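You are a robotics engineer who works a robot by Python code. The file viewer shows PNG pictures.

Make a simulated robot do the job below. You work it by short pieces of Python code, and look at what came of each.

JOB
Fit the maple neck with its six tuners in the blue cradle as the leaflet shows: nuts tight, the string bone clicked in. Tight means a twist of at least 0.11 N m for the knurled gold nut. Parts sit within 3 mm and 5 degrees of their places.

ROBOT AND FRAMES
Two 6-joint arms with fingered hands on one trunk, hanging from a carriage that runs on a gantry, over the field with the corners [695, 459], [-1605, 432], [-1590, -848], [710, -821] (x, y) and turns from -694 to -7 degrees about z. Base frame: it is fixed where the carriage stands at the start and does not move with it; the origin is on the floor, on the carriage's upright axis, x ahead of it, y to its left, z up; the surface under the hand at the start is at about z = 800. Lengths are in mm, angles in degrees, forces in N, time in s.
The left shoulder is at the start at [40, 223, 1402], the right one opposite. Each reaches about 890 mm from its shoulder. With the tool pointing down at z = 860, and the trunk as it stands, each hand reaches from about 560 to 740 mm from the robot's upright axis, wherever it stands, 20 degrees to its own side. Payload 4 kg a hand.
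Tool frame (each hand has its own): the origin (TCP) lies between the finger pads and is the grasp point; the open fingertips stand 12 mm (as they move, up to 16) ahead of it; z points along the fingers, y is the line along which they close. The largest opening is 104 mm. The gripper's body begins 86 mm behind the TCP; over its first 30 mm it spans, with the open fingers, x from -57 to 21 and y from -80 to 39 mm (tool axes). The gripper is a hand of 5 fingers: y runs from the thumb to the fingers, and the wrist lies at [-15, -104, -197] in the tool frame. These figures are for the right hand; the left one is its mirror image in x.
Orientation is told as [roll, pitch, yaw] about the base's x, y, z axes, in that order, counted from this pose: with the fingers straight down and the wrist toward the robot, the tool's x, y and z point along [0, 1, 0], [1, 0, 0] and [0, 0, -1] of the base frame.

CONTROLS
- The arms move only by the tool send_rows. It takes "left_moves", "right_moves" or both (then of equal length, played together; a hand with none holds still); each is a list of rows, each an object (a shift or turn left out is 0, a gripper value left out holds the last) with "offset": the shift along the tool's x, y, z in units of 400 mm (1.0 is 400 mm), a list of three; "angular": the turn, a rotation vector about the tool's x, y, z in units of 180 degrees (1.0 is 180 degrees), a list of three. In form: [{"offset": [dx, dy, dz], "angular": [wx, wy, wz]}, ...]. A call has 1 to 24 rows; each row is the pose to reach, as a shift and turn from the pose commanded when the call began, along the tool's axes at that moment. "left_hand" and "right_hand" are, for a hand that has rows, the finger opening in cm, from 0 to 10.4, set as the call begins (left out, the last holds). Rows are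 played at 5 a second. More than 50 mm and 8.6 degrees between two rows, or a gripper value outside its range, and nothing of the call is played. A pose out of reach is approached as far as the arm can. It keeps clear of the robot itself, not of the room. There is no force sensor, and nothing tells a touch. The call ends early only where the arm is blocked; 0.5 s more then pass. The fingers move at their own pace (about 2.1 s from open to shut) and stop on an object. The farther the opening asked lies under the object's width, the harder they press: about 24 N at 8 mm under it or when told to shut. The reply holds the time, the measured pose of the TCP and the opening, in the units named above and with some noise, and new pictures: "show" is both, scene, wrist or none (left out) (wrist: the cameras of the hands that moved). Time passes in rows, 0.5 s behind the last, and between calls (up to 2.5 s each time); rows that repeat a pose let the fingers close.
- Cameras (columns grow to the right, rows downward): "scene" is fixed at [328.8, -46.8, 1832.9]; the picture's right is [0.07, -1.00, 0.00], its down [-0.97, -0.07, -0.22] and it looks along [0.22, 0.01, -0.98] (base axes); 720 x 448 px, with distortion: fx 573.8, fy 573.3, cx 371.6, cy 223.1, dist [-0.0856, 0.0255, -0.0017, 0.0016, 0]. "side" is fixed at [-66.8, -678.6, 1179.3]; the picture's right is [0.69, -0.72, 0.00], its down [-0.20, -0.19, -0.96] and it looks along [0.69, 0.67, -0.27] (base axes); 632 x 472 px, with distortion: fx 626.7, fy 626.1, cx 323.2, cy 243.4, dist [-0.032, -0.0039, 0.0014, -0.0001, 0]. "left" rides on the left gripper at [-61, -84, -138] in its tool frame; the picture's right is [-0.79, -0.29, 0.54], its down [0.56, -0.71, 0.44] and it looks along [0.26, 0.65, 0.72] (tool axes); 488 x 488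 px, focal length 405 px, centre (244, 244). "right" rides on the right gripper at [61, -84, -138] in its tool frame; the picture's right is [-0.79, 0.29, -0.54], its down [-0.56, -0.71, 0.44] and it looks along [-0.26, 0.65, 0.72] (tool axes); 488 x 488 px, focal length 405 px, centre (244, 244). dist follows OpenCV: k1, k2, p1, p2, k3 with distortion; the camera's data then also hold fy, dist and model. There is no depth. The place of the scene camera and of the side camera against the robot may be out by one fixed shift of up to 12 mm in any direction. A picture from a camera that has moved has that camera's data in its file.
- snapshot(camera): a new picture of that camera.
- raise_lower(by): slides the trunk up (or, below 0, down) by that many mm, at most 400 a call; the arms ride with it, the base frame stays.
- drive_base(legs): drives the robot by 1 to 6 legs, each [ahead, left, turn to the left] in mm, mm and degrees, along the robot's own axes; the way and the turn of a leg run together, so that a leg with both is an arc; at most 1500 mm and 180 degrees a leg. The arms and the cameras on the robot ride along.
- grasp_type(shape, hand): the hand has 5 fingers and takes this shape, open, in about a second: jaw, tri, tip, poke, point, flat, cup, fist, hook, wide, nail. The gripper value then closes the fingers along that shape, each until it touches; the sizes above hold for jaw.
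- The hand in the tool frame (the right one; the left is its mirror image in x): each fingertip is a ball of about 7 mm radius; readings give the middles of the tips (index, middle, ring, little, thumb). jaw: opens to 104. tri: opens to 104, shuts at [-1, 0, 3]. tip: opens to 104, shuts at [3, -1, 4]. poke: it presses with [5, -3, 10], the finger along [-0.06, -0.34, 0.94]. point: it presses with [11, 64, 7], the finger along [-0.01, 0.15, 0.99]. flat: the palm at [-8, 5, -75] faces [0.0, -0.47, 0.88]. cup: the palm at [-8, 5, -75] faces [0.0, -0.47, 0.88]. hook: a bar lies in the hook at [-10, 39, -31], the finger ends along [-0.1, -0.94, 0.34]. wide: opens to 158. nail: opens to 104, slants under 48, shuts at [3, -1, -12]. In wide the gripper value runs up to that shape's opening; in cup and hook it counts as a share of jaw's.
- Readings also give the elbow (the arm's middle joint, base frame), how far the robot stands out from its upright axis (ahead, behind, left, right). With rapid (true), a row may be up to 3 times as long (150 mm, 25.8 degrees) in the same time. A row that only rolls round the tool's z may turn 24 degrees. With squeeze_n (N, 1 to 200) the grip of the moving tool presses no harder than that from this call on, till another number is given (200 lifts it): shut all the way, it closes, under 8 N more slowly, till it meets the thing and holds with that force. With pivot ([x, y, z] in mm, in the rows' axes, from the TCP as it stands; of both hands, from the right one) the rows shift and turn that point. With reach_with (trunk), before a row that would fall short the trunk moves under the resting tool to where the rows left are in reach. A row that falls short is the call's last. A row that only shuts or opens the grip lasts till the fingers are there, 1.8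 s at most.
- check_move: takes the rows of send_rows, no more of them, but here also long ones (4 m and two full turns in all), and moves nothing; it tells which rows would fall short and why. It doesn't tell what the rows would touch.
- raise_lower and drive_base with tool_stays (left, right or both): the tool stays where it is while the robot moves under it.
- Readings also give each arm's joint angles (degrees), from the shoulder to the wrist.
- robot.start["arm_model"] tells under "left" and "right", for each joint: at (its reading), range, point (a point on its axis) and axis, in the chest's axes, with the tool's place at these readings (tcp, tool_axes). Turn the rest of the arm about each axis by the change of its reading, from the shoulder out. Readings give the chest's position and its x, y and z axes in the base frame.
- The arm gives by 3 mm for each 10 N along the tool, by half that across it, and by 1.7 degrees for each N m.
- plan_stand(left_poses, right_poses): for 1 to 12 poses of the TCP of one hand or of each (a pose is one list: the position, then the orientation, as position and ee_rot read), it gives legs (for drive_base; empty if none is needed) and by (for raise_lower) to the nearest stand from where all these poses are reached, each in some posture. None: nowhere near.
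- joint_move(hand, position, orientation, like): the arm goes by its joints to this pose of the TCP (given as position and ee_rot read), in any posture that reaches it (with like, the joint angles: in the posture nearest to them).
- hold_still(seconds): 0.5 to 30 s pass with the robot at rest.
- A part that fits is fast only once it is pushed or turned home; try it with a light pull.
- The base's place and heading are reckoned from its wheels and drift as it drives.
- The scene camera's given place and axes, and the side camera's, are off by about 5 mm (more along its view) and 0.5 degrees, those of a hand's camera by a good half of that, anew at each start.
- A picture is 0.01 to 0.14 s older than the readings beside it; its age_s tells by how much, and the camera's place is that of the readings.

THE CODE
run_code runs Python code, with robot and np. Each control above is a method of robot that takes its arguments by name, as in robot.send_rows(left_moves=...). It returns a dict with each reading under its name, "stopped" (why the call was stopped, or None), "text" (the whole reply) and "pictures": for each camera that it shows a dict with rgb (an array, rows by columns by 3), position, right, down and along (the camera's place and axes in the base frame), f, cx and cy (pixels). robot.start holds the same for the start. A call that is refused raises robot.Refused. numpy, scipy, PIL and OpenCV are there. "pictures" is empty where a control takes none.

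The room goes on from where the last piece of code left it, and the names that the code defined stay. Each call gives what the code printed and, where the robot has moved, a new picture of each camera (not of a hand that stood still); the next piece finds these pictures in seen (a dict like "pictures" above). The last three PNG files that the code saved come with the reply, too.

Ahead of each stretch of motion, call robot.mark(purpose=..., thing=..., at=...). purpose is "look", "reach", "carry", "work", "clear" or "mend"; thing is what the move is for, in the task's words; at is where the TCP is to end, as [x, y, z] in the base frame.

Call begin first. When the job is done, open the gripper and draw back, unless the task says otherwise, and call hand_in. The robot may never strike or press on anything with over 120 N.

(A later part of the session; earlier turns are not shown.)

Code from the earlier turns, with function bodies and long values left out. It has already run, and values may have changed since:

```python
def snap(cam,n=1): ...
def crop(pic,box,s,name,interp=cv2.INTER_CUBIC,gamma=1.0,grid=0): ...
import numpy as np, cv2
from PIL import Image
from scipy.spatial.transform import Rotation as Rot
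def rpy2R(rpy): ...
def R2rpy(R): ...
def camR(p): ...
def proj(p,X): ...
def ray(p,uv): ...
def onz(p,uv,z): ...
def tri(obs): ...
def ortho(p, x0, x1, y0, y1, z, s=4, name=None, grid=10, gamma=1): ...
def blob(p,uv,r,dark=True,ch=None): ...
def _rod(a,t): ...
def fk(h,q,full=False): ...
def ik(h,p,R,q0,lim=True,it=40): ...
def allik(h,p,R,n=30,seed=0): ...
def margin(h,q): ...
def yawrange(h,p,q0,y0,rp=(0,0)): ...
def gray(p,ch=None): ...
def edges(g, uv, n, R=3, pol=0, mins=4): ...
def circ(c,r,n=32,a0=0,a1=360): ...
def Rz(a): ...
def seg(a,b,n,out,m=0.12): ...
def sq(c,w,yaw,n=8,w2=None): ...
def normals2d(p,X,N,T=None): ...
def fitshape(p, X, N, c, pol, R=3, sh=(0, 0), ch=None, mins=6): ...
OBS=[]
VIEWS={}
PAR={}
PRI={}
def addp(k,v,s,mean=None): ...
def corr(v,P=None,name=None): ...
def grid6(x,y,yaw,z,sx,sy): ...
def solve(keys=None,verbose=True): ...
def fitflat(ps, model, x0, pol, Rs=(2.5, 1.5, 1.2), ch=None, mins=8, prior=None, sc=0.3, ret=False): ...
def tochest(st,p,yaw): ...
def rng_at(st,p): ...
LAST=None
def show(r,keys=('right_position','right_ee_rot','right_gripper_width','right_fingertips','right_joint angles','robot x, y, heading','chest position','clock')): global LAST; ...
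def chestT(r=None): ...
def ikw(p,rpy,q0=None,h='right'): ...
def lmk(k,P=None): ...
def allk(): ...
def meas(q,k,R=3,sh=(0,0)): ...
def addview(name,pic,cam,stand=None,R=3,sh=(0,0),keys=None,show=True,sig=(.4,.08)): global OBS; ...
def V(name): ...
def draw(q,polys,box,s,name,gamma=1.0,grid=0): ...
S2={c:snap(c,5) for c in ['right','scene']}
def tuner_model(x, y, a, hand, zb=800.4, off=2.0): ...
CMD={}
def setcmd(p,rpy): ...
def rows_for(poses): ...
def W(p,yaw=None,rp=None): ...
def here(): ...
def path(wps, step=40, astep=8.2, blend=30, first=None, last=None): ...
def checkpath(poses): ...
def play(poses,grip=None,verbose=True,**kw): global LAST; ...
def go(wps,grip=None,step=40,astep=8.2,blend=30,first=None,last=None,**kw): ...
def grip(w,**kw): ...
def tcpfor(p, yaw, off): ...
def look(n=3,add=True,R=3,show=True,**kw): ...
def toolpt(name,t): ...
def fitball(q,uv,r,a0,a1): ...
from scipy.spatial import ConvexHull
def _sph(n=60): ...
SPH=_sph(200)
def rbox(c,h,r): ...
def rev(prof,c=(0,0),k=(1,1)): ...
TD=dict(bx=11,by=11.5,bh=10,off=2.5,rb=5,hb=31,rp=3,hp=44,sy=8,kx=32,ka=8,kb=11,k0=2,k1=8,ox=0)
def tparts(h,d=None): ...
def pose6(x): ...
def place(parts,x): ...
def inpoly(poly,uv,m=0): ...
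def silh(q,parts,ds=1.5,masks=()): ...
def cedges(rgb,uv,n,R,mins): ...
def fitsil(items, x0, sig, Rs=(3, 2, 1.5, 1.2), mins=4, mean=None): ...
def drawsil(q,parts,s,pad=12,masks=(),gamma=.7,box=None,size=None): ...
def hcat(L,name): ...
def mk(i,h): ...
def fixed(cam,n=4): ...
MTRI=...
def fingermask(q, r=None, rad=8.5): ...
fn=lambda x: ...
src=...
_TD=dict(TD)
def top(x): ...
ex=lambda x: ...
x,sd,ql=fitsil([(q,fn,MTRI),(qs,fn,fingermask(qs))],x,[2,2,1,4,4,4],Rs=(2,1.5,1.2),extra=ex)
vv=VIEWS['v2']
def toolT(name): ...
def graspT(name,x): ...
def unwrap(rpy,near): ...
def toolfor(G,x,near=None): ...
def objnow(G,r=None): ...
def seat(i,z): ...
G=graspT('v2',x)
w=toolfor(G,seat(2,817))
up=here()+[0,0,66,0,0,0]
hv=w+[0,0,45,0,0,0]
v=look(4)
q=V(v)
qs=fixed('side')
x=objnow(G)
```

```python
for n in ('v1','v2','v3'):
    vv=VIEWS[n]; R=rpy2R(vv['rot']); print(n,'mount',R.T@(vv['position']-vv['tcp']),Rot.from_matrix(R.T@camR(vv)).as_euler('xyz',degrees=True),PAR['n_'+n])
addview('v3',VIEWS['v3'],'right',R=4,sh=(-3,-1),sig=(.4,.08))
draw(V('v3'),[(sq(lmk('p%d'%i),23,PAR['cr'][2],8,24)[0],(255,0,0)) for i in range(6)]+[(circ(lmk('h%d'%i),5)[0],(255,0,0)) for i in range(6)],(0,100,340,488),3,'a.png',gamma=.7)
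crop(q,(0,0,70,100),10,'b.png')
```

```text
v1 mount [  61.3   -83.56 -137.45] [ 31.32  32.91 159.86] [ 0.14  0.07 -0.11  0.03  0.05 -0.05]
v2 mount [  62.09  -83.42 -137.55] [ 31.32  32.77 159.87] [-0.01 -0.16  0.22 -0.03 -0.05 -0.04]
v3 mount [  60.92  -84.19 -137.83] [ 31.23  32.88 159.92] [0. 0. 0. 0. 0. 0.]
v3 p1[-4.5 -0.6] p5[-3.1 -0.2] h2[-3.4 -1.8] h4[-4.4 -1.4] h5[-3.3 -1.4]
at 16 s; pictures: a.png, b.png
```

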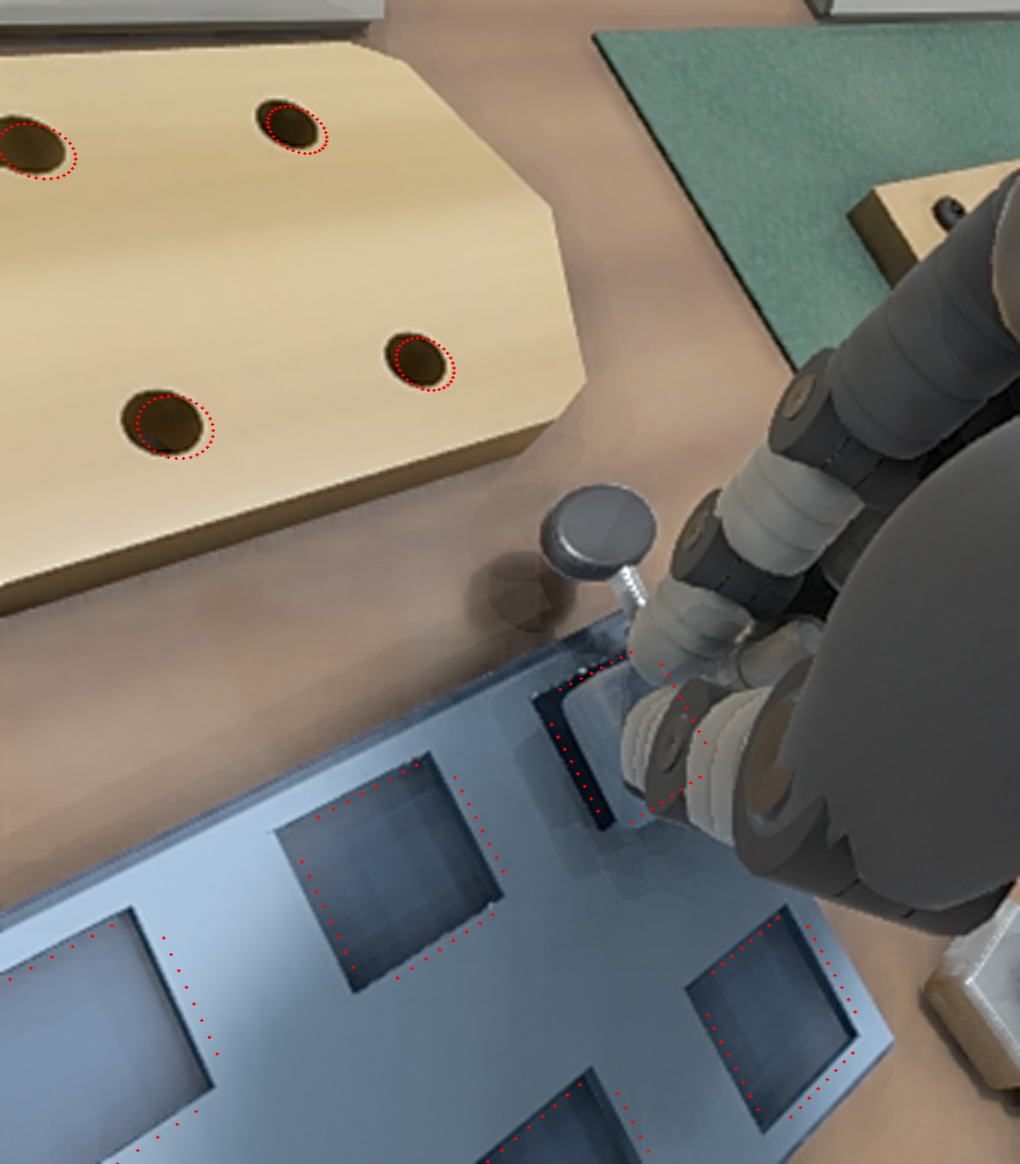

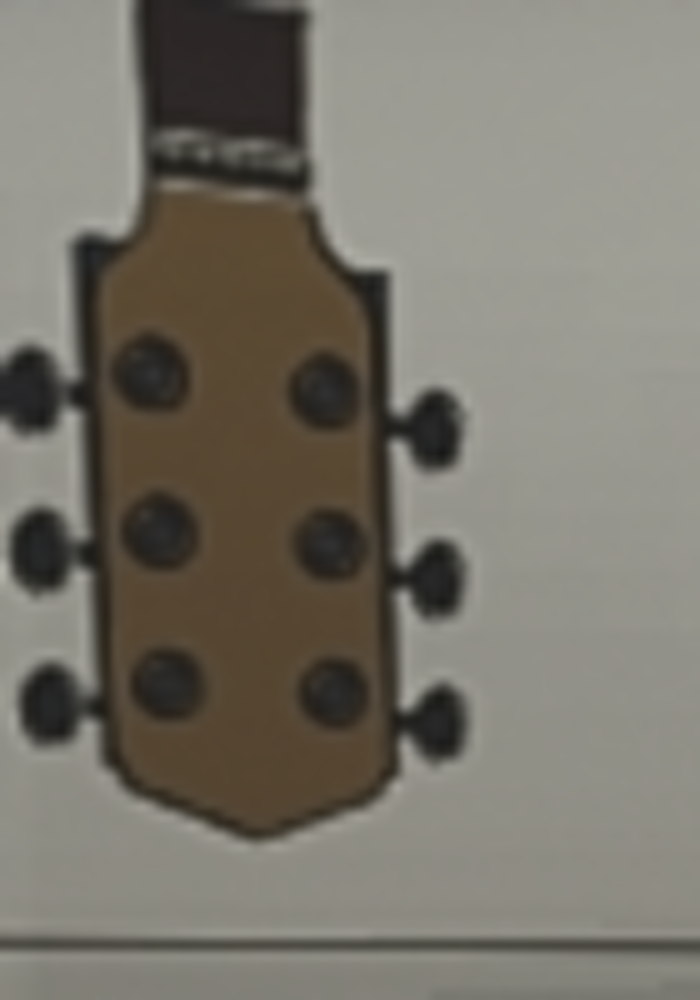

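```python
for k in list(PRI):
    if k.startswith('n_'): PRI[k]=(np.zeros(6),np.array([1.0]*3+[.15]*3))
solve(); print({k:PAR[k] for k in PAR if k.startswith('n_')})
def camG(name,x):
    q=V(name); R=camR(q); t,Q=pose6(x); return R.T@(t-q['position']),R.T@Q
def x_of(t,Q):
    z=Q[:,2]; tv=np.cross([0,0,1],z); tv=tv/max(1e-9,np.linalg.norm(tv))*np.arccos(np.clip(z[2],-1,1)); Y=Rot.from_rotvec(-tv).as_matrix()@Q
    return np.r_[t,np.degrees(tv[:2]),np.degrees(np.arctan2(Y[1,0],Y[0,0]))]
def fromG(name,Gc):
    q=V(name); R=camR(q); return x_of(q['position']+R@Gc[0],R@Gc[1])
x2=np.array([463.87,-73.08,801.59,0.03,2.61,65.96])
q=V('v3'); qs=corr(dict(qs,**{k:VIEWS['0side'][k] for k in('position','right','down','along')}))
x0=objnow(G)+[0,0,-2.5,0,0,0]
ex=lambda x:np.r_[(proj(q,top(x))[0]-[269.3,313])/0.7]
x,sd,ql=fitsil([(q,fn,MTRI),(qs,fn,fingermask(qs))],x0,[2,2,2,2,2,2],Rs=(4,3,2,1.5,1.2),extra=ex); print(x,sd,ql,'target',seat(2,808))
hcat([drawsil(q,fn(x),7,size=800,pad=30),drawsil(qs,fn(x),7,size=800)],'a.png')
```

```text
0scene 27 rms px 0.07 max p2 0.25
0side 21 rms px 0.08 max d8 0.28
0right 13 rms px 0.03 max h1 0.08
0left 7 rms px 0.03 max d3 0.06
1a 7 rms px 0.08 max h3 0.2
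1b 15 rms px 0.03 max d6 0.09
v1 7 rms px 0.03 max w2 0.07
v2 6 rms px 0.03 max w4 0.08
v3 5 rms px 0.03 max p1 0.06
cam_scene [-0.45  1.06  2.55  0.15 -0.    0.26] +- [2.47 2.57 2.82 0.16 0.14 0.12]
cam_side [ 0.83  0.22 -0.11 -0.21  0.11  0.13] +- [2.36 2.47 3.06 0.09 0.12 0.09]
cam_right [ 0.98  0.92 -1.74  0.09 -0.03 -0.01] +- [1.11 1.05 1.41 0.1  0.1  0.1 ]
cam_left [-0.44 -0.27  2.11  0.03 -0.08 -0.02] +- [1.54 1.57 1.89 0.18 0.17 0.15]
shift [-1.43 -1.1  -5.31] +- [2.9  2.71 2.93]
cr [ 595.83 -293.72    0.71  811.22] +- [0.93 0.95 0.13 1.69]
nk [ 712.77 -289.73    0.73  814.18] +- [0.95 1.06 0.12 1.71]
sp [48. 42.] +- [0.02 0.02]
dz [11.03 10.  ] +- [0.26 0.13]
dy [520.82 494.05 464.08 412.05 411.99 350.12 302.61 249.2  189.13] +- [0.66 0.61 0.56 0.45 0.44 0.36 0.31 0.26 0.22]
w0 [ 536.23 -102.03] +- [0.95 0.91]
w1 [535.76 -66.11] +- [0.96 0.92]
w2 [535.27 -30.14] +- [0.98 0.91]
w3 [534.79   5.81] +- [1.   0.92]
w4 [531.93  48.74] +- [1.03 0.94]
w5 [534.15  86.39] +- [1.07 0.98]
wz [812.9] +- [1.69]
stand0 [ 0.82  0.82 -0.07] +- [1.19 1.28 0.14]
{'n_0right': array([-0.22, -0.07, -0.08, -0.04,  0.04,  0.  ]), 'n_0left': array([ 0.27,  0.13, -0.08,  0.02, -0.04,  0.02]), 'n_1a': array([-0.28,  0.71, -0.08,  0.03,  0.01,  0.08]), 'n_1b': array([-0.01, -0.39, -0.  ,  0.04, -0.1 ,  0.02]), 'n_v1': array([ 0.24,  0.  , -0.03,  0.04,  0.04, -0.05]), 'n_v2': array([ 0.06, -0.23,  0.45, -0.04, -0.04, -0.03]), 'n_v3': array([-0.23, -0.24, -0.05,  0.03, -0.  ,  0.02])}
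[ 617.86 -332.97  815.33    2.19    0.26   -2.29] [0.05 0.11 0.13 0.37 0.24 0.19] (215, 0.88) target [ 620.31 -332.93  808.      0.      0.      0.71]
at 16 s; pictures: a.png
```

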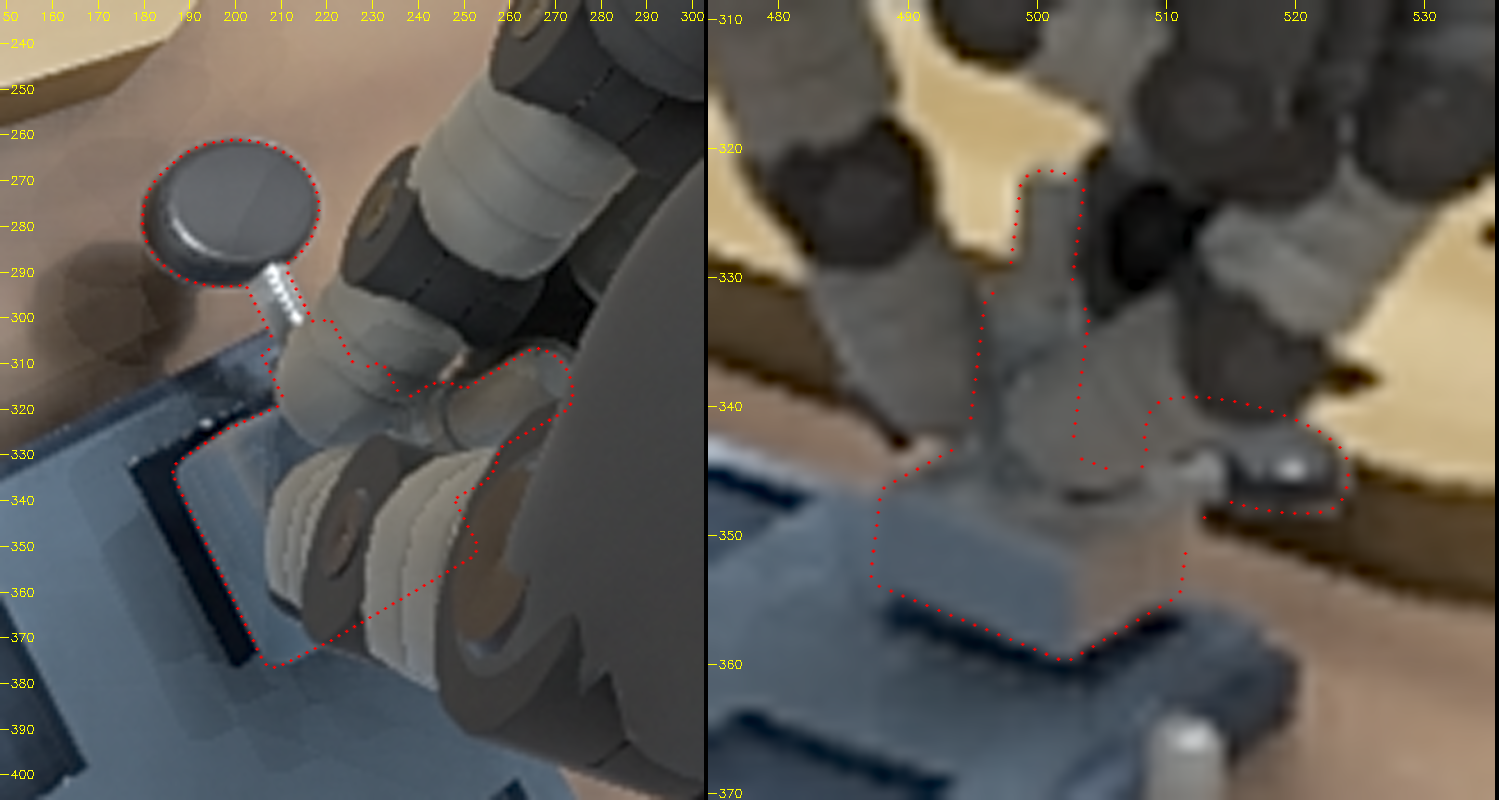

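```python
for k in list(PRI):
    if k.startswith('n_'): PRI[k]=(np.zeros(6),np.array([.5]*3+[.08]*3))
def cmdG(x):
    # grasp relative to the commanded pose
    R=rpy2R(CMD['rpy']); t,Q=pose6(x); return R.T@(t-CMD['p']),R.T@Q
Gc=camG('v3',x); Gm=cmdG(x)
w=toolfor(Gm,seat(2,812.6)); print(w)
r=play([w+[0,0,1.5,0,0,0],w])
def locate(name):
    keep=list(OBS); 
    OBS[:]=[o for o in keep if o[0]==name]
    if OBS: solve(['n_'+name],verbose=False)
    OBS[:]=keep
def look2(n=4,R=3,**kw):
    v=look(n,R=R,show=False,sig=(.5,.08),**kw); locate(v)
    addview(v,VIEWS[v],'right',R=2,show=False,**kw); locate(v)
    q=V(v); os=[o for o in OBS if o[0]==v]
    print(v,[o[1] for o in os],'res',np.round(np.abs(proj(q,[lmk(o[1]) for o in os])-[o[2] for o in os]).max(),2) if os else None,PAR['n_'+v])
    return v
def held(v,x0,h,sig=(1,1,1,1.5,1.5,1.5),Rs=(3,2,1.5,1.2),side=True,name='a.png',tp=None):
    q=V(v); qs=fixed('side'); fn=lambda x:place(tparts(h),x)
    it=[(q,fn,MTRI)]+([(qs,fn,fingermask(qs))] if side else [])
    ex=(lambda x:(proj(q,top(x))[0]-tp)/0.7) if tp is not None else None
    x,sd,ql=fitsil(it,x0,sig,Rs=Rs,extra=ex); print('held',x,'sd',sd,ql)
    hcat([drawsil(q,fn(x),7,size=640,pad=20),drawsil(qs,fn(x),7,size=640,pad=8)],name); return x
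v=look2(); x0=fromG(v,Gc); print(x0)
x=held(v,x0,-1,tp=(269.3,313)); print('target',seat(2,808))
```

```text
[ 622.98 -333.01  838.02   -1.52   -4.41  -52.26]
t17.0 rows2 cmd [ 622.98 -333.01  838.02   -1.52   -4.41  -52.26] err [-0.48 -0.29  0.98] [ 0.2   0.25 -0.34] w 0.9 tips [[5.8, 3.4, 3.5], [-10.1, 5.1, 3.6], [0.1, -9.1, 1.8]] chest [164.7, 247.7, 1401.0] m 50.0
v4 ['p1', 'p5', 'h1', 'h2', 'h4', 'h5'] res 0.07 [ 0.35  0.73  1.2  -0.   -0.09 -0.04]
[ 619.93 -333.25  812.89    0.18    0.18    0.23]
held [ 619.84 -333.02  813.06    0.81    0.37    0.65] sd [0.05 0.12 0.13 0.39 0.23 0.19] (211, 0.85)
target [ 620.31 -332.93  808.      0.      0.      0.71]
at 17 s; pictures: scene, side, a.png
```

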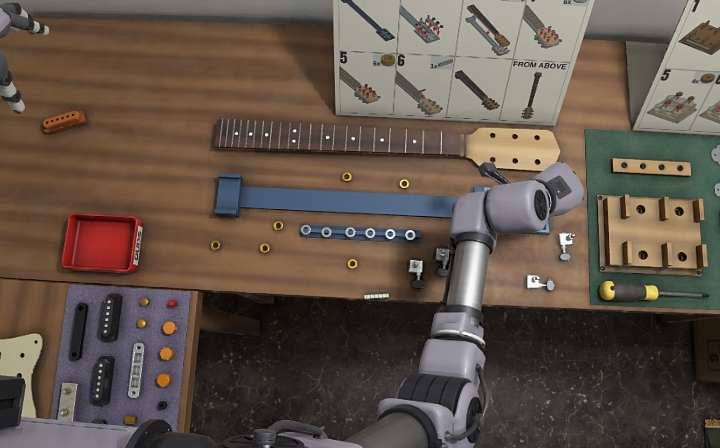

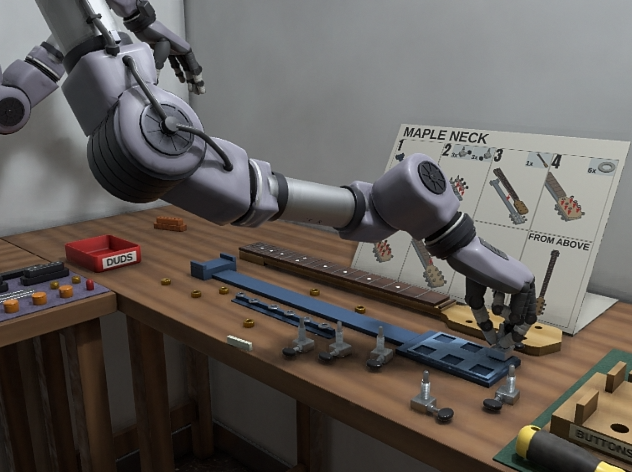

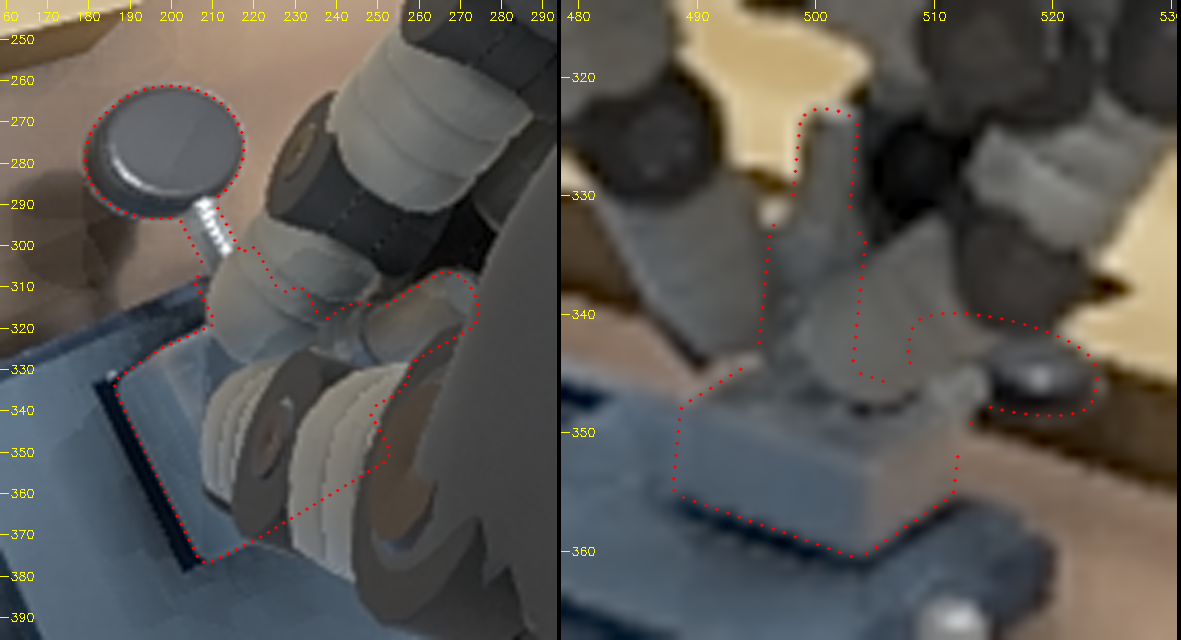

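```python
Gc=camG(v,x)
w=here()+[0.35,0.05,-5.2,0,0,0]
r=play([here()+[0.35,0.05,-1,0,0,0],here()+[0.35,0.05,-3.2,0,0,0],w])
v=look2(); x0=fromG(v,Gc); print(x0)
x=held(v,x0,-1,tp=(269.3,313)); print('target',seat(2,808.2))
```

```text
t17.7 rows3 cmd [ 623.33 -332.96  832.82   -1.52   -4.41  -52.26] err [0.17 0.96 0.58] [ 0.32  0.1  -0.23] w 1.0 tips [[5.8, 3.4, 3.5], [-10.1, 5.1, 3.6], [0.3, -9.8, 1.4]] chest [164.8, 247.7, 1401.0] m 49.6
v5 ['p1', 'p5', 'h1', 'h2', 'h4', 'h5'] res 0.06 [ 0.09  0.64  0.18  0.05 -0.08  0.03]
[ 620.69 -332.89  808.32    0.82    0.41    0.6 ]
held [ 620.76 -333.2   808.89   -0.12    0.33    0.68] sd [0.06 0.19 0.17 0.42 0.28 0.23] (186, 0.69)
target [ 620.31 -332.93  808.2     0.      0.      0.71]
at 18 s; pictures: scene, right, side, a.png
```

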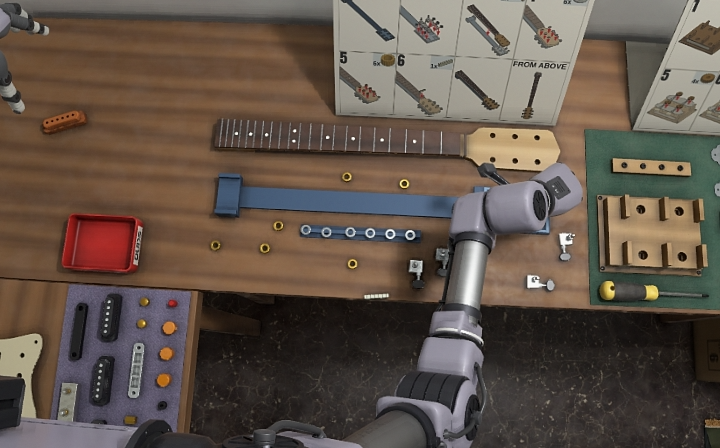

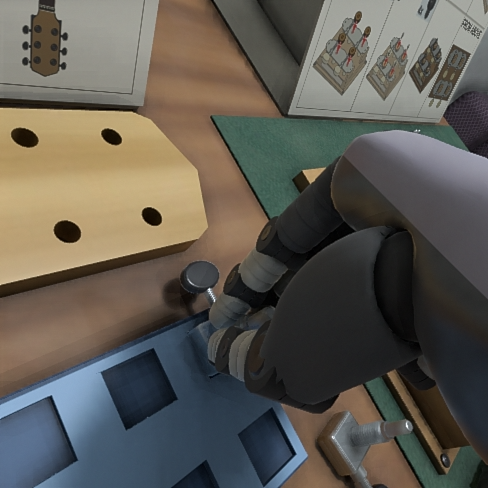

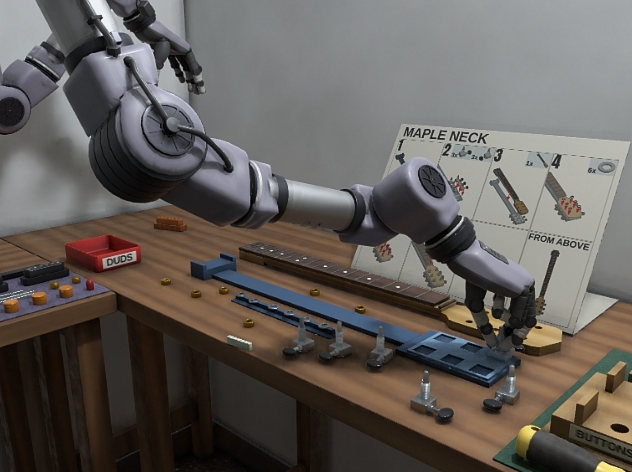

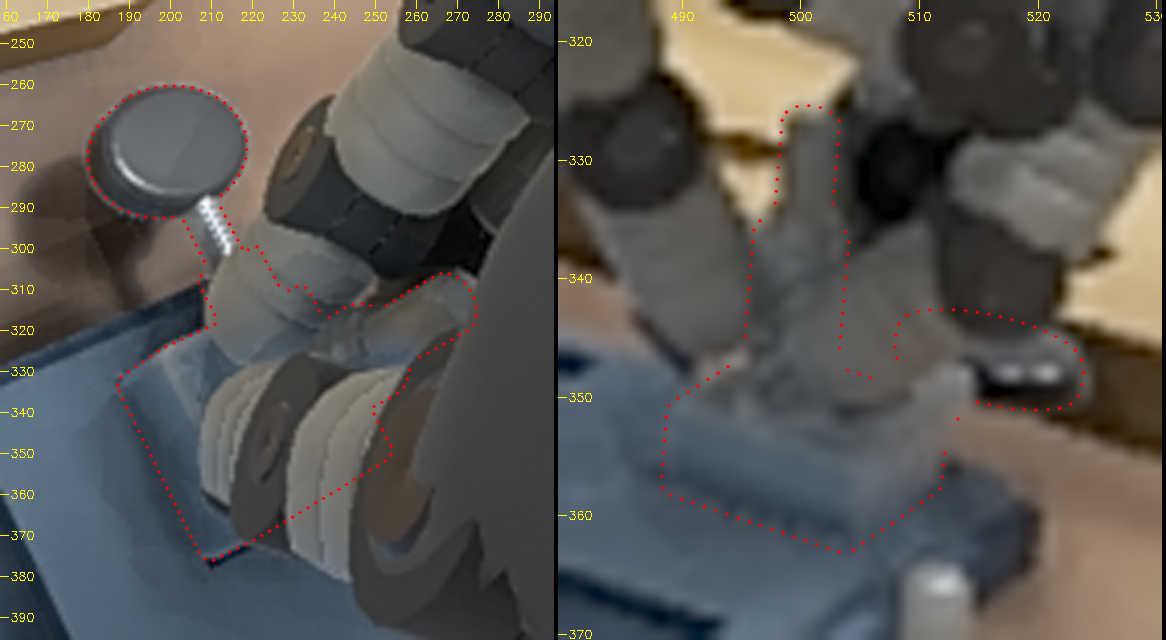

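```python
solve(verbose=False); print(PAR['cam_right'],PAR['cr'],PAR['nk'])
ZT=PAR['cr'][3]-11.05
def fitT(h,x0,views,masks=None,name=None):
    fn=lambda x:place(tparts(h),[x[0],x[1],ZT,0,0,x[2]])
    it=[(V(n),fn,(masks or {}).get(n,())) for n in views]
    x,sd,ql=fitsil(it,x0,[2,2,3],Rs=(3,2,1.2)); print(x,sd,ql)
    if name: hcat([drawsil(q,f(x),7,size=400) for q,f,m in it],name)
    return x
TT={}
TT['T6']=fitT(-1,[547,-387.7,189.2],['v5','0side'],name='a.png')
TT['T5']=fitT(-1,[467.8,-324.5,-87.6],['0right','0side'])
TT['T4']=fitT(1,[528.8,-210.7,190.8],['0right','0side'])
TT['T3']=fitT(1,[504.5,-160,178],['0scene','0side'],name='b.png')
TT['T2']=fitT(1,[480.3,-113.3,179],['0scene','0side'],name='c.png')
def approach(t,yaw,z): return W(tcpfor([t[0],t[1],z],yaw,[-1.6,-0.5,0]),yaw,(0,0))
for y in (-135,-130,-125): print(y,checkpath(path([here()+[0,0,45,0,0,0],approach(TT['T6'],y,875),approach(TT['T6'],y,827)])))
```

```text
[ 1.24  1.03 -1.9   0.06 -0.06  0.05] [ 595.37 -294.09    0.64  811.02] [ 712.36 -290.23    0.67  813.89]
[ 546.39 -388.36  187.64] [0.04 0.06 0.23] (322, 0.82)
[ 467.46 -324.77  -87.83] [0.13 0.09 0.35] (235, 0.66)
[ 528.32 -211.03  191.06] [0.11 0.09 0.28] (222, 0.78)
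[ 504.58 -159.63  174.97] [0.19 0.18 0.55] (201, 0.69)
[ 480.14 -112.84  180.19] [0.18 0.19 0.52] (195, 0.63)
-135 (True, np.float64(23.2))
-130 (True, np.float64(24.4))
-125 (True, np.float64(26.0))
at 18 s; pictures: a.png, b.png, c.png
```

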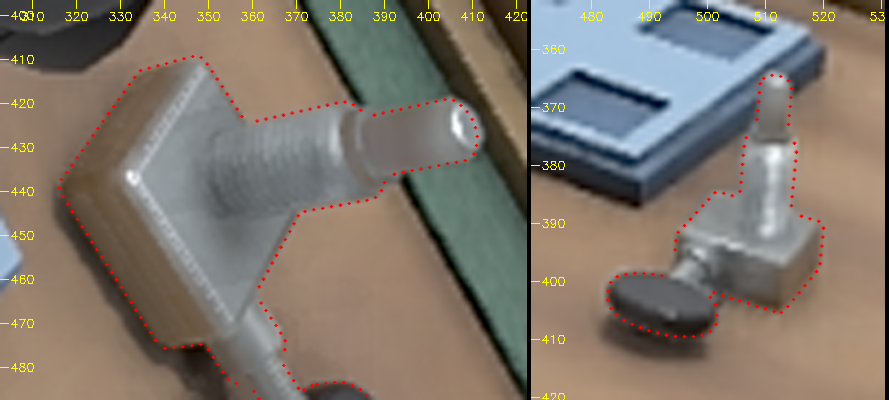

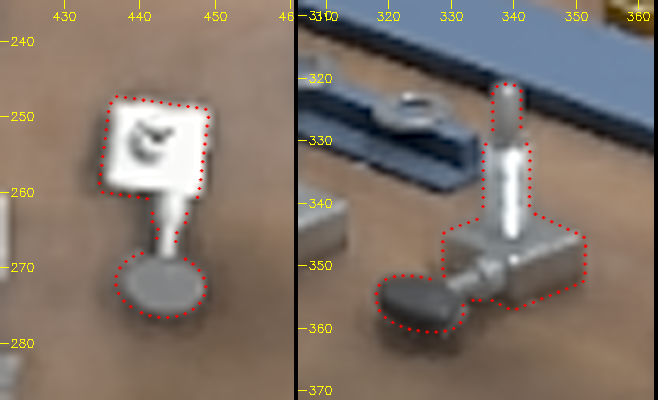

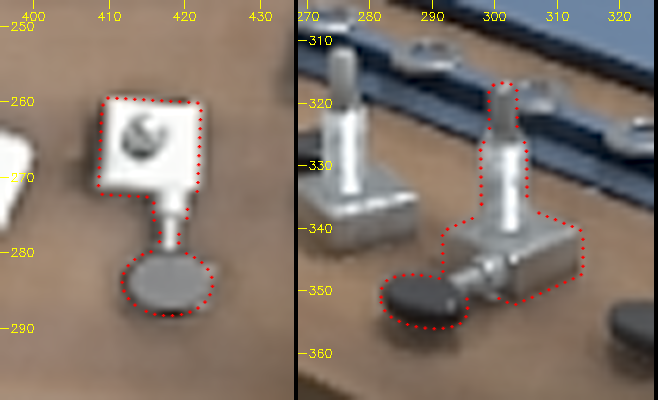

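```python
robot.mark(purpose='clear',thing='tuner',at=[float(v) for v in CMD['p']+[0,0,45]])
r=grip(2.8)
a=approach(TT['T6'],-135,826.5)
robot.mark(purpose='reach',thing='tuner',at=[float(v) for v in a[:3]])
r=go([W(CMD['p']+[0,0,52],rp=(0,0)),a+[0,0,55,0,0,0],a],blend=18,first=10,last=6)
v=look2(); q=V(v); qs=fixed('side')
f6=lambda x:place(tparts(-1),[x[0],x[1],ZT,0,0,x[2]])
hcat([drawsil(q,f6(TT['T6']),7,size=640,pad=40),drawsil(qs,place(tparts(-1),seat(2,808)),7,size=640,pad=10)],'a.png')
R=rpy2R(LAST['right_ee_rot']); print('post in tool',R.T@(np.r_[TT['T6'][:2],823]-LAST['right_position']))
```

```text
t19.3 rows1 cmd [ 623.33 -332.96  832.82   -1.52   -4.41  -52.26] err [-0.33  0.66 -1.32] [ 0.32  0.1  -0.23] w 29.4 tips [[7.8, 21.3, 4.1], [-9.7, 21.1, 3.8], [1.0, -22.6, 3.8]] chest [164.8, 247.7, 1401.0] m 49.6
t23.2 rows17 cmd [ 547.16 -389.84  826.5     0.      0.   -135.  ] err [-0.36  1.14  1.8 ] [-0.21  0.07  0.2 ] w 29.1 tips [[7.8, 21.3, 4.1], [-9.7, 21.1, 3.8], [0.2, -21.8, 2.6]] chest [164.7, 247.7, 1401.0] m 20.9
v6 [] res None [0. 0. 0. 0. 0. 0.]
post in tool [-0.55  0.03  5.3 ]
at 23 s; pictures: scene, right, side, a.png
```

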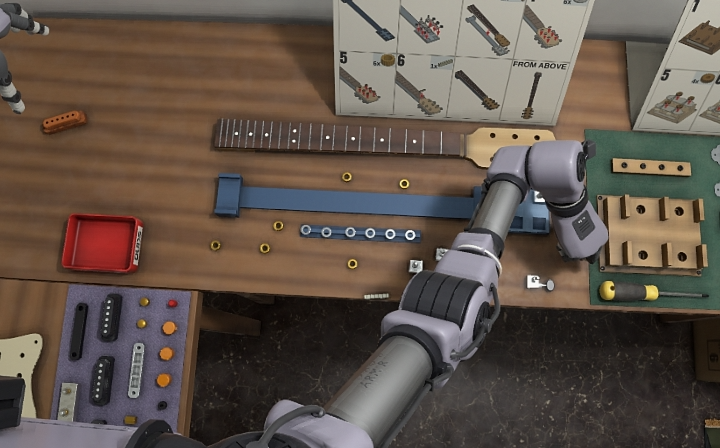

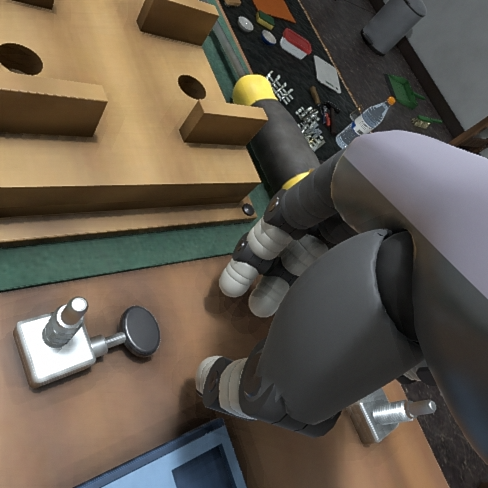

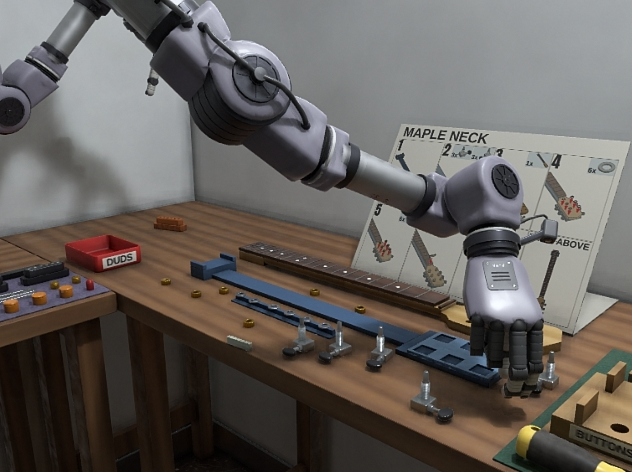

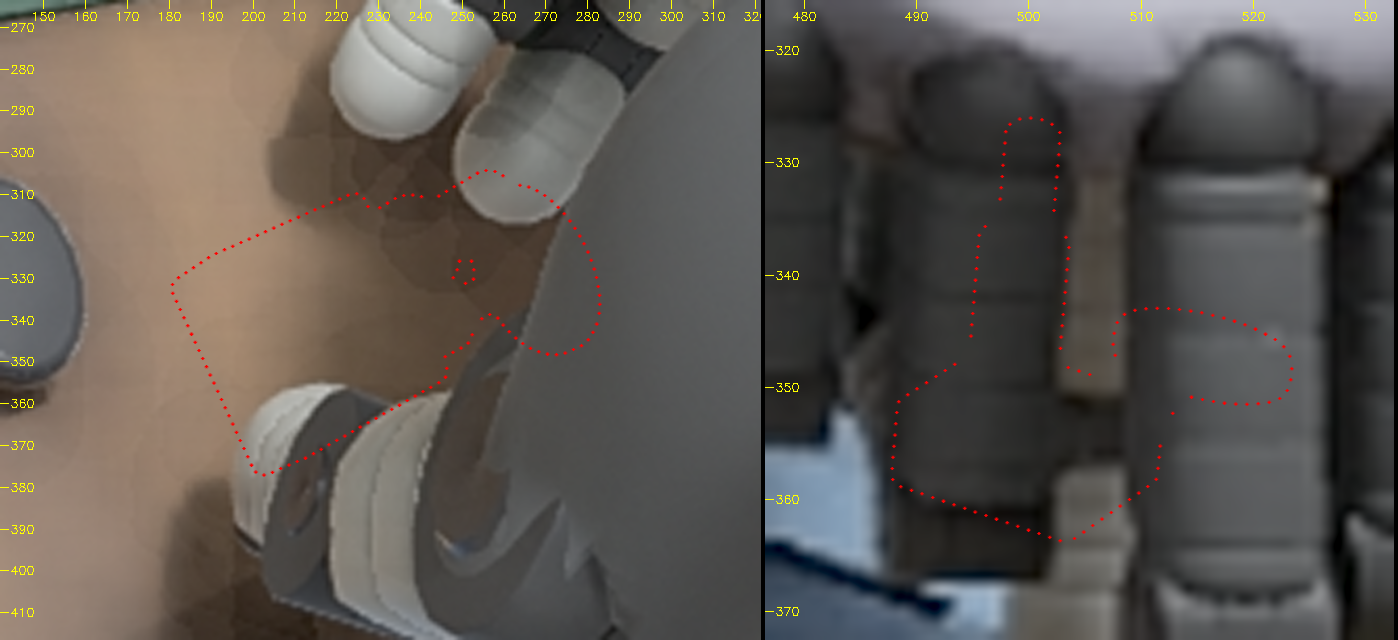

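```python
q=V('v6'); VIEWS['s6']=dict(snap('side',4),cam='side',stand=0); VIEWS['c6']=dict(snap('scene',4),cam='scene',stand=0)
X,e=tri([(q,(79,305)),(V('s6'),(552,353))]); print(X,e, onz(q,(79,305),844))
p=onz(q,(79,305),844)[0]
TT['T6']=fitT(-1,[p[0],p[1],200],['v6'],name='a.png')
a=crop(VIEWS['s6'],(380,320,600,440),6,'b.png',gamma=.8)
d=np.abs(VIEWS['c6']['rgb']-S2['scene']['rgb']).mean(2)
Image.fromarray(np.vstack([crop(VIEWS['c6'],(190,110,620,310),3,None),crop(np.repeat(d[...,None]*3,3,2),(190,110,620,310),3,None)])).save('c.png')
```

```text
[ 611.63 -405.88  842.21] [array([-1.6, -2. ]), array([-0.7, -0. ])] [[ 611.89 -404.64  844.  ]]
[ 612.23 -404.42  197.35] [0.04 0.04 0.22] (168, 0.45)
at 23 s; pictures: a.png, b.png, c.png
```

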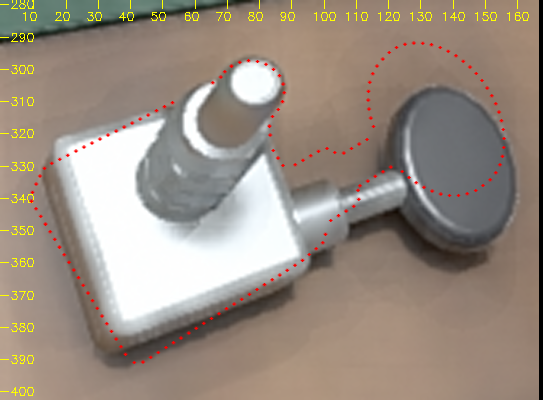

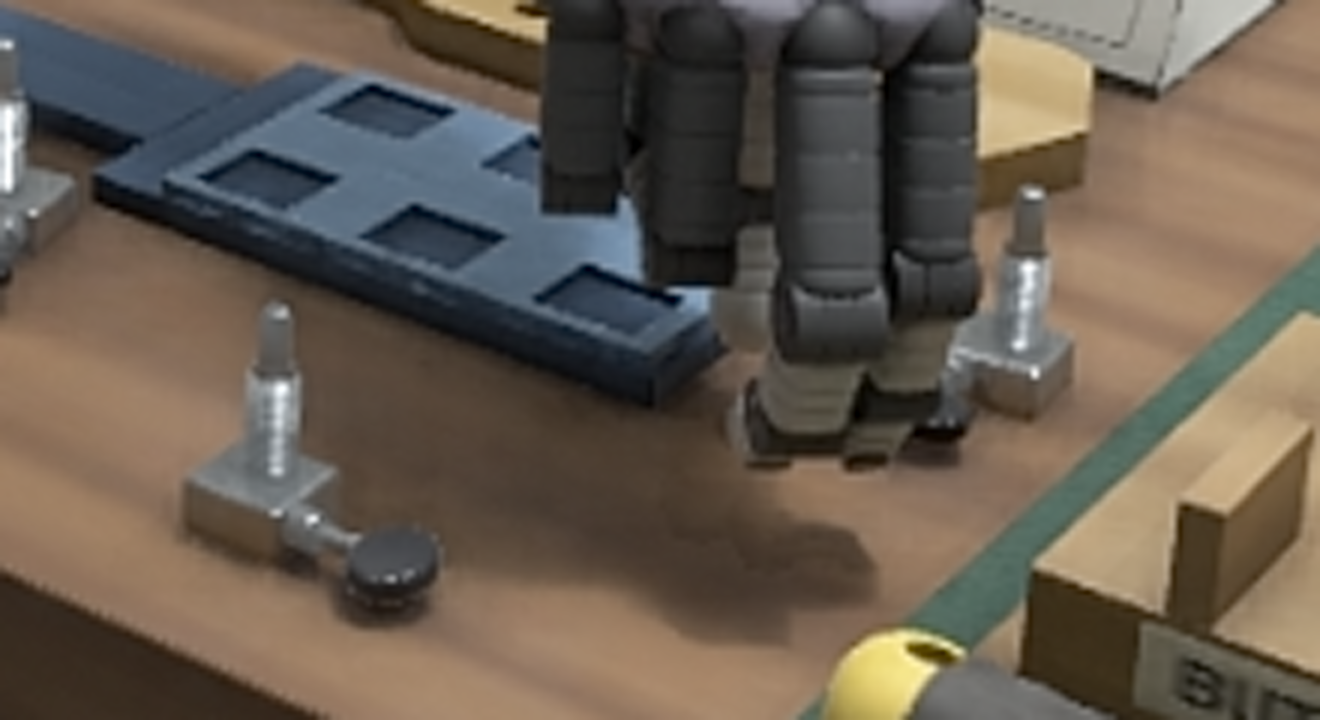

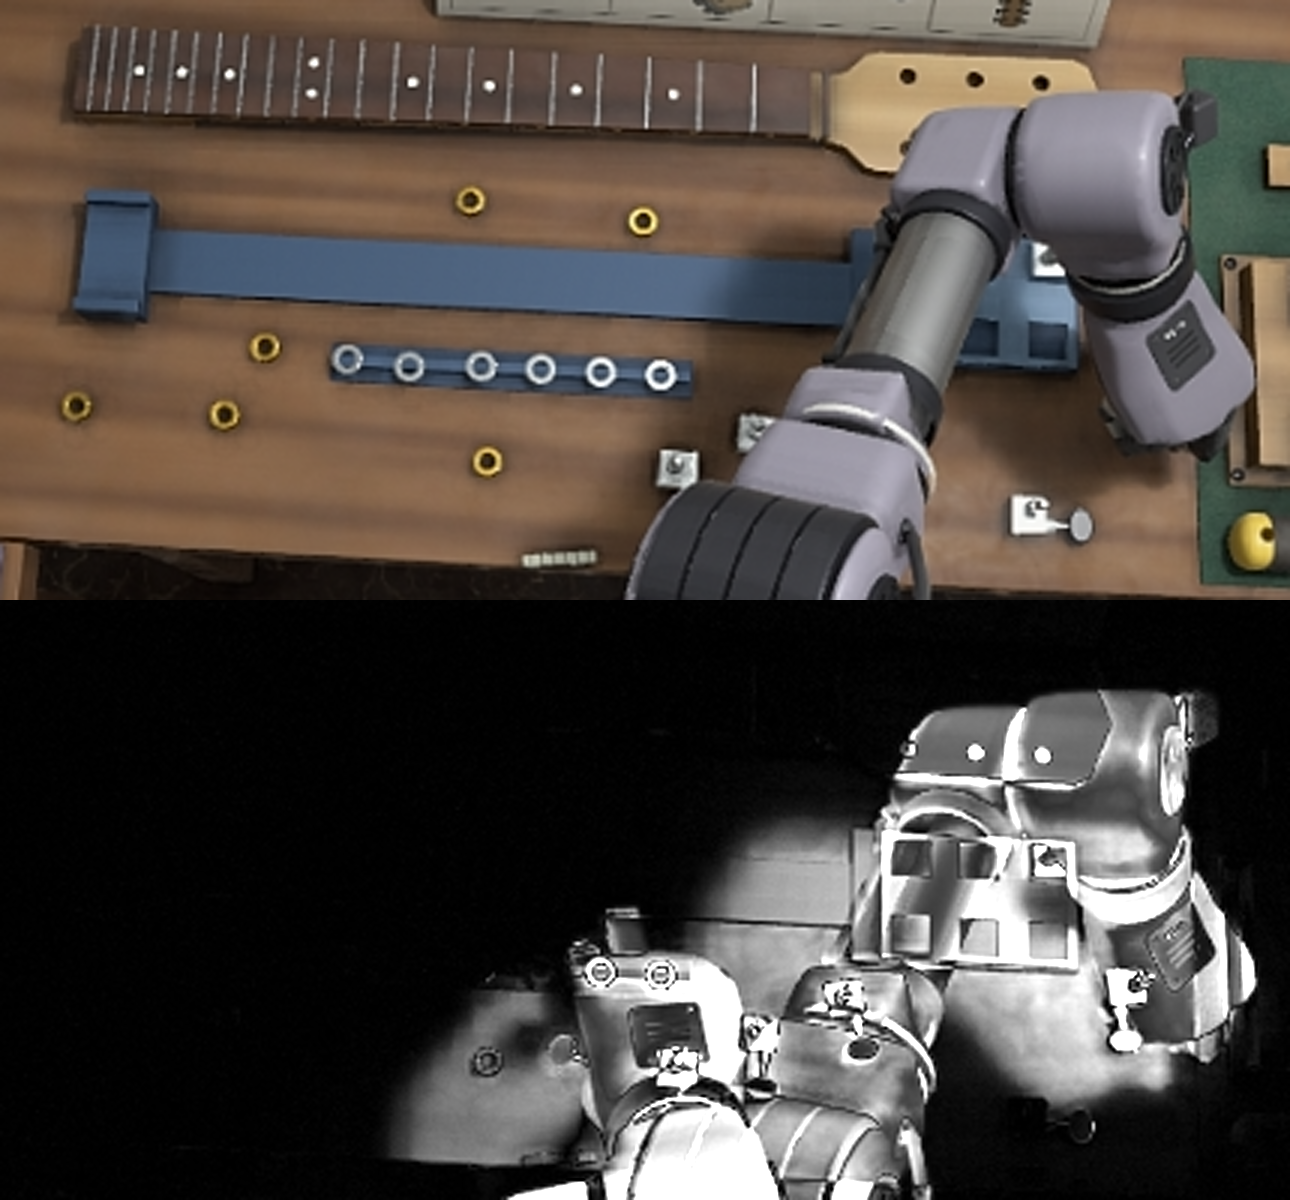

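```python
def obsT(key,h,x0,vn,masks=()):
    fn=lambda x:place(tparts(h),[x[0],x[1],ZT,0,0,x[2]]); q=V(vn)
    x,sd,ql=fitsil([(q,fn,masks)],x0,[2,2,3],Rs=(5,3,2,1.2) if q['cam']=='right' else (3,2,1.2)); print(key,vn,x,ql)
    OBS[:]=[o for o in OBS if not(o[0]==vn and o[1]==key)]
    OBS.append((vn,key,proj(q,[x[0],x[1],ZT+14])[0],0.3 if q['cam']=='right' else 0.2))
    if key not in PAR: addp(key,[x[0],x[1],ZT+14],5)
    return x,drawsil(q,fn(x),7,size=400,masks=masks)
MOPEN=[[(218,280),(235,245),(270,195),(340,130),(488,100),(488,488),(470,465),(420,385),(385,388),(345,408),(330,436),(300,436),(200,405),(193,375),(205,354),(245,356),(268,335),(275,315),(250,317),(245,297),(225,297)]]
ims=[]
x,im=obsT('t6',-1,[612,-404.6,186],'v6'); ims.append(im); TT['T6']=x
x,im=obsT('t6',-1,[612,-405.5,186],'s6',[[(500,320),(543,320),(543,375),(535,398),(500,398)]]); ims.append(im)
x,im=obsT('t5',-1,TT['T5'],'v6',MOPEN); ims.append(im)
x,im=obsT('t5',-1,TT['T5'],'0side'); x,im=obsT('t5',-1,TT['T5'],'0right')
hcat(ims,'a.png')
solve(verbose=False); print(PAR['cam_right'],PAR['cr'],PAR['nk'],PAR['t6'],PAR['t5'],PAR['n_v6'])
```

```text
t6 v6 [ 612.1  -404.69  184.94] (291, 0.7)
t6 s6 [ 611.14 -406.26  184.67] (87, 0.9)
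t5 v6 [ 467.69 -323.28  -88.48] (114, 0.86)
t5 0side [ 467.46 -324.79  -87.15] (139, 0.88)
t5 0right [ 468.89 -327.37  -88.21] (80, 0.61)
[ 1.04  0.41 -2.08  0.08 -0.05  0.04] [ 595.91 -293.68    0.65  811.36] [ 712.89 -289.81    0.68  814.2 ] [ 612.12 -405.83  814.17] [ 468.43 -324.93  814.73] [-0.21 -0.45 -0.23 -0.03 -0.    0.06]
at 23 s; pictures: a.png
```

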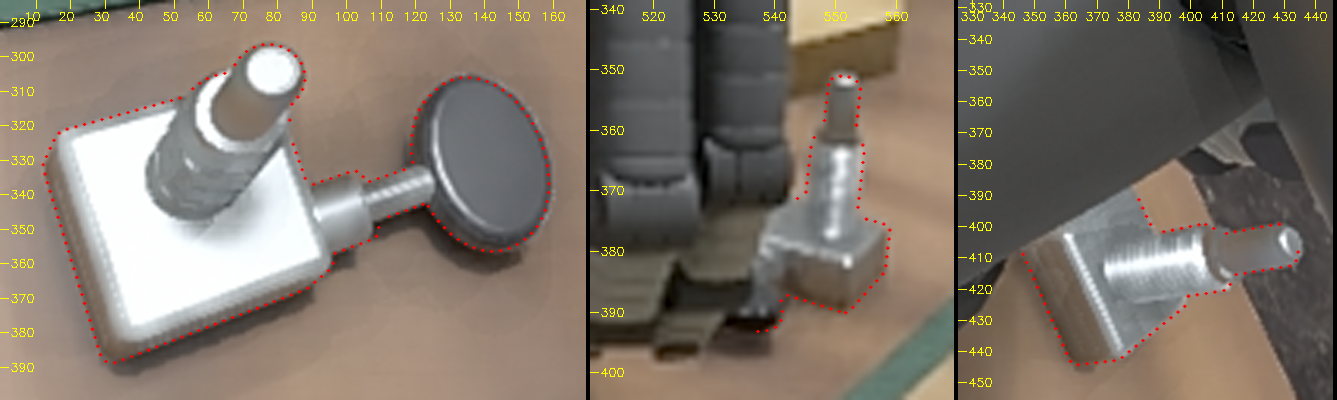

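```python
OBS[:]=[o for o in OBS if not(o[0]=='0right' and o[1]=='t5')]
solve(verbose=False); print(PAR['cam_right'],PAR['cr'],PAR['nk'],PAR['t6'],PAR['t5'],PAR['n_v6'])
ZT=PAR['cr'][3]-11.05; TT['T6'][:2]=PAR['t6'][:2]; TT['T5'][:2]=PAR['t5'][:2]
def yr(p,y0=-40):
    c,A=chestT(); q,ok=ikw(p,[0,0,y0]); return yawrange('right',A.T@(np.array(p,float)-c),q,y0) if ok else None
for p in ([612,-406,826],[612,-406,875],[619,-249,835],[619,-249,885],[619,-291,835],[619,-291,885],[571,-334,835]): print(p,yr(p))
for y in (-125,-120,-115,-110,-105):
    q,ok=ikw([612,-406,826],[0,0,y],np.array(LAST['right_joint angles'])); q2,ok2=ikw([619,-249,835],[0,0,y+176]); print(y,q,ok,q2,ok2)
```

```text
[ 1.07  0.83 -2.32  0.09 -0.07  0.03] [ 595.46 -293.62    0.68  811.34] [ 712.45 -289.69    0.71  814.18] [ 612.52 -405.3   813.64] [ 468.1  -323.94  813.97] [ 0.07 -0.26 -0.16 -0.02 -0.02  0.02]
[612, -406, 826] [-105, 5]
[612, -406, 875] [-125, 20]
[619, -249, 835] [-150, 75]
[619, -249, 885] [-175, 100]
[619, -291, 835] [-140, 55]
[619, -291, 885] [-160, 75]
[571, -334, 835] [-155, 55]
-125 [ 46.94  24.1    0.     2.   -19.56 -62.92 113.75] False [ 14.98  37.42   0.    59.48  73.33 -69.75 -78.85] True
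-120 [ 46.26  24.33   0.     2.   -21.12 -59.83 111.35] False [ 18.07  36.81   0.    55.47  72.87 -73.47 -84.93] True
-115 [ 33.41  25.04   0.    25.53 -15.78 -68.23 105.13] False [ 21.45  36.07   0.    50.98  71.73 -77.05 -91.06] True
-110 [ 40.97  25.1    0.     9.52 -21.76 -57.18 105.25] False [ 25.21  35.21   0.    45.81  69.86 -80.37 -97.4 ] True
-105 [ 33.9   25.61   0.    21.97 -18.5  -60.14  99.72] True [  29.65   34.21    0.     39.42   67.18  -83.23 -104.25] True
at 23 s; pictures: none, as the robot has not moved
```

```python
for dz in (60,100):
    print('trunk down',dz)
    for n,p,y0 in (('T6',[612,-406,826],-40),('p0',[619,-249,835],-40),('p1',[619,-291,835],-40),('p2',[619,-333,835],-40),('p3',[571,-250,835],0),('p5',[571,-334,835],0),('T5h',[468,-324,885],0),('T2h',[480,-113,885],0),('neck',[710,-47,815],0),('neckh',[592,-47,900],0),('w5',[534,86,812],30),('w3',[534,6,860],30),('n3',[538,137,805],70),('n4',[495,158,805],80),('bone',[421,-49,860],0)):
        print(' ',n,yr(np.array(p)+[0,0,dz],y0),end='')
    print()
```

```text
trunk down 60
  T6 [-130, 25]  p0 [-180, 105]  p1 [-165, 80]  p2 [-150, 60]  p3 [-145, 120]  p5 [-180, 80]  T5h None  T2h [-110, 125]  neck [-135, 105]  neckh [-110, 105]  w5 [5, 110]  w3 [-40, 105]  n3 [35, 115]  n4 [55, 115]  bone [-125, 125]
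trunk down 100
  T6 [-140, 35]  p0 [-140, 115]  p1 [-180, 95]  p2 [-165, 70]  p3 [-125, 110]  p5 [-150, 100]  T5h None  T2h [-100, 5]  neck [-150, 125]  neckh [-105, 100]  w5 [15, 100]  w3 [-25, 100]  n3 [40, 100]  n4 [65, 100]  bone [-65, 125]
at 23 s; pictures: none, as the robot has not moved
```

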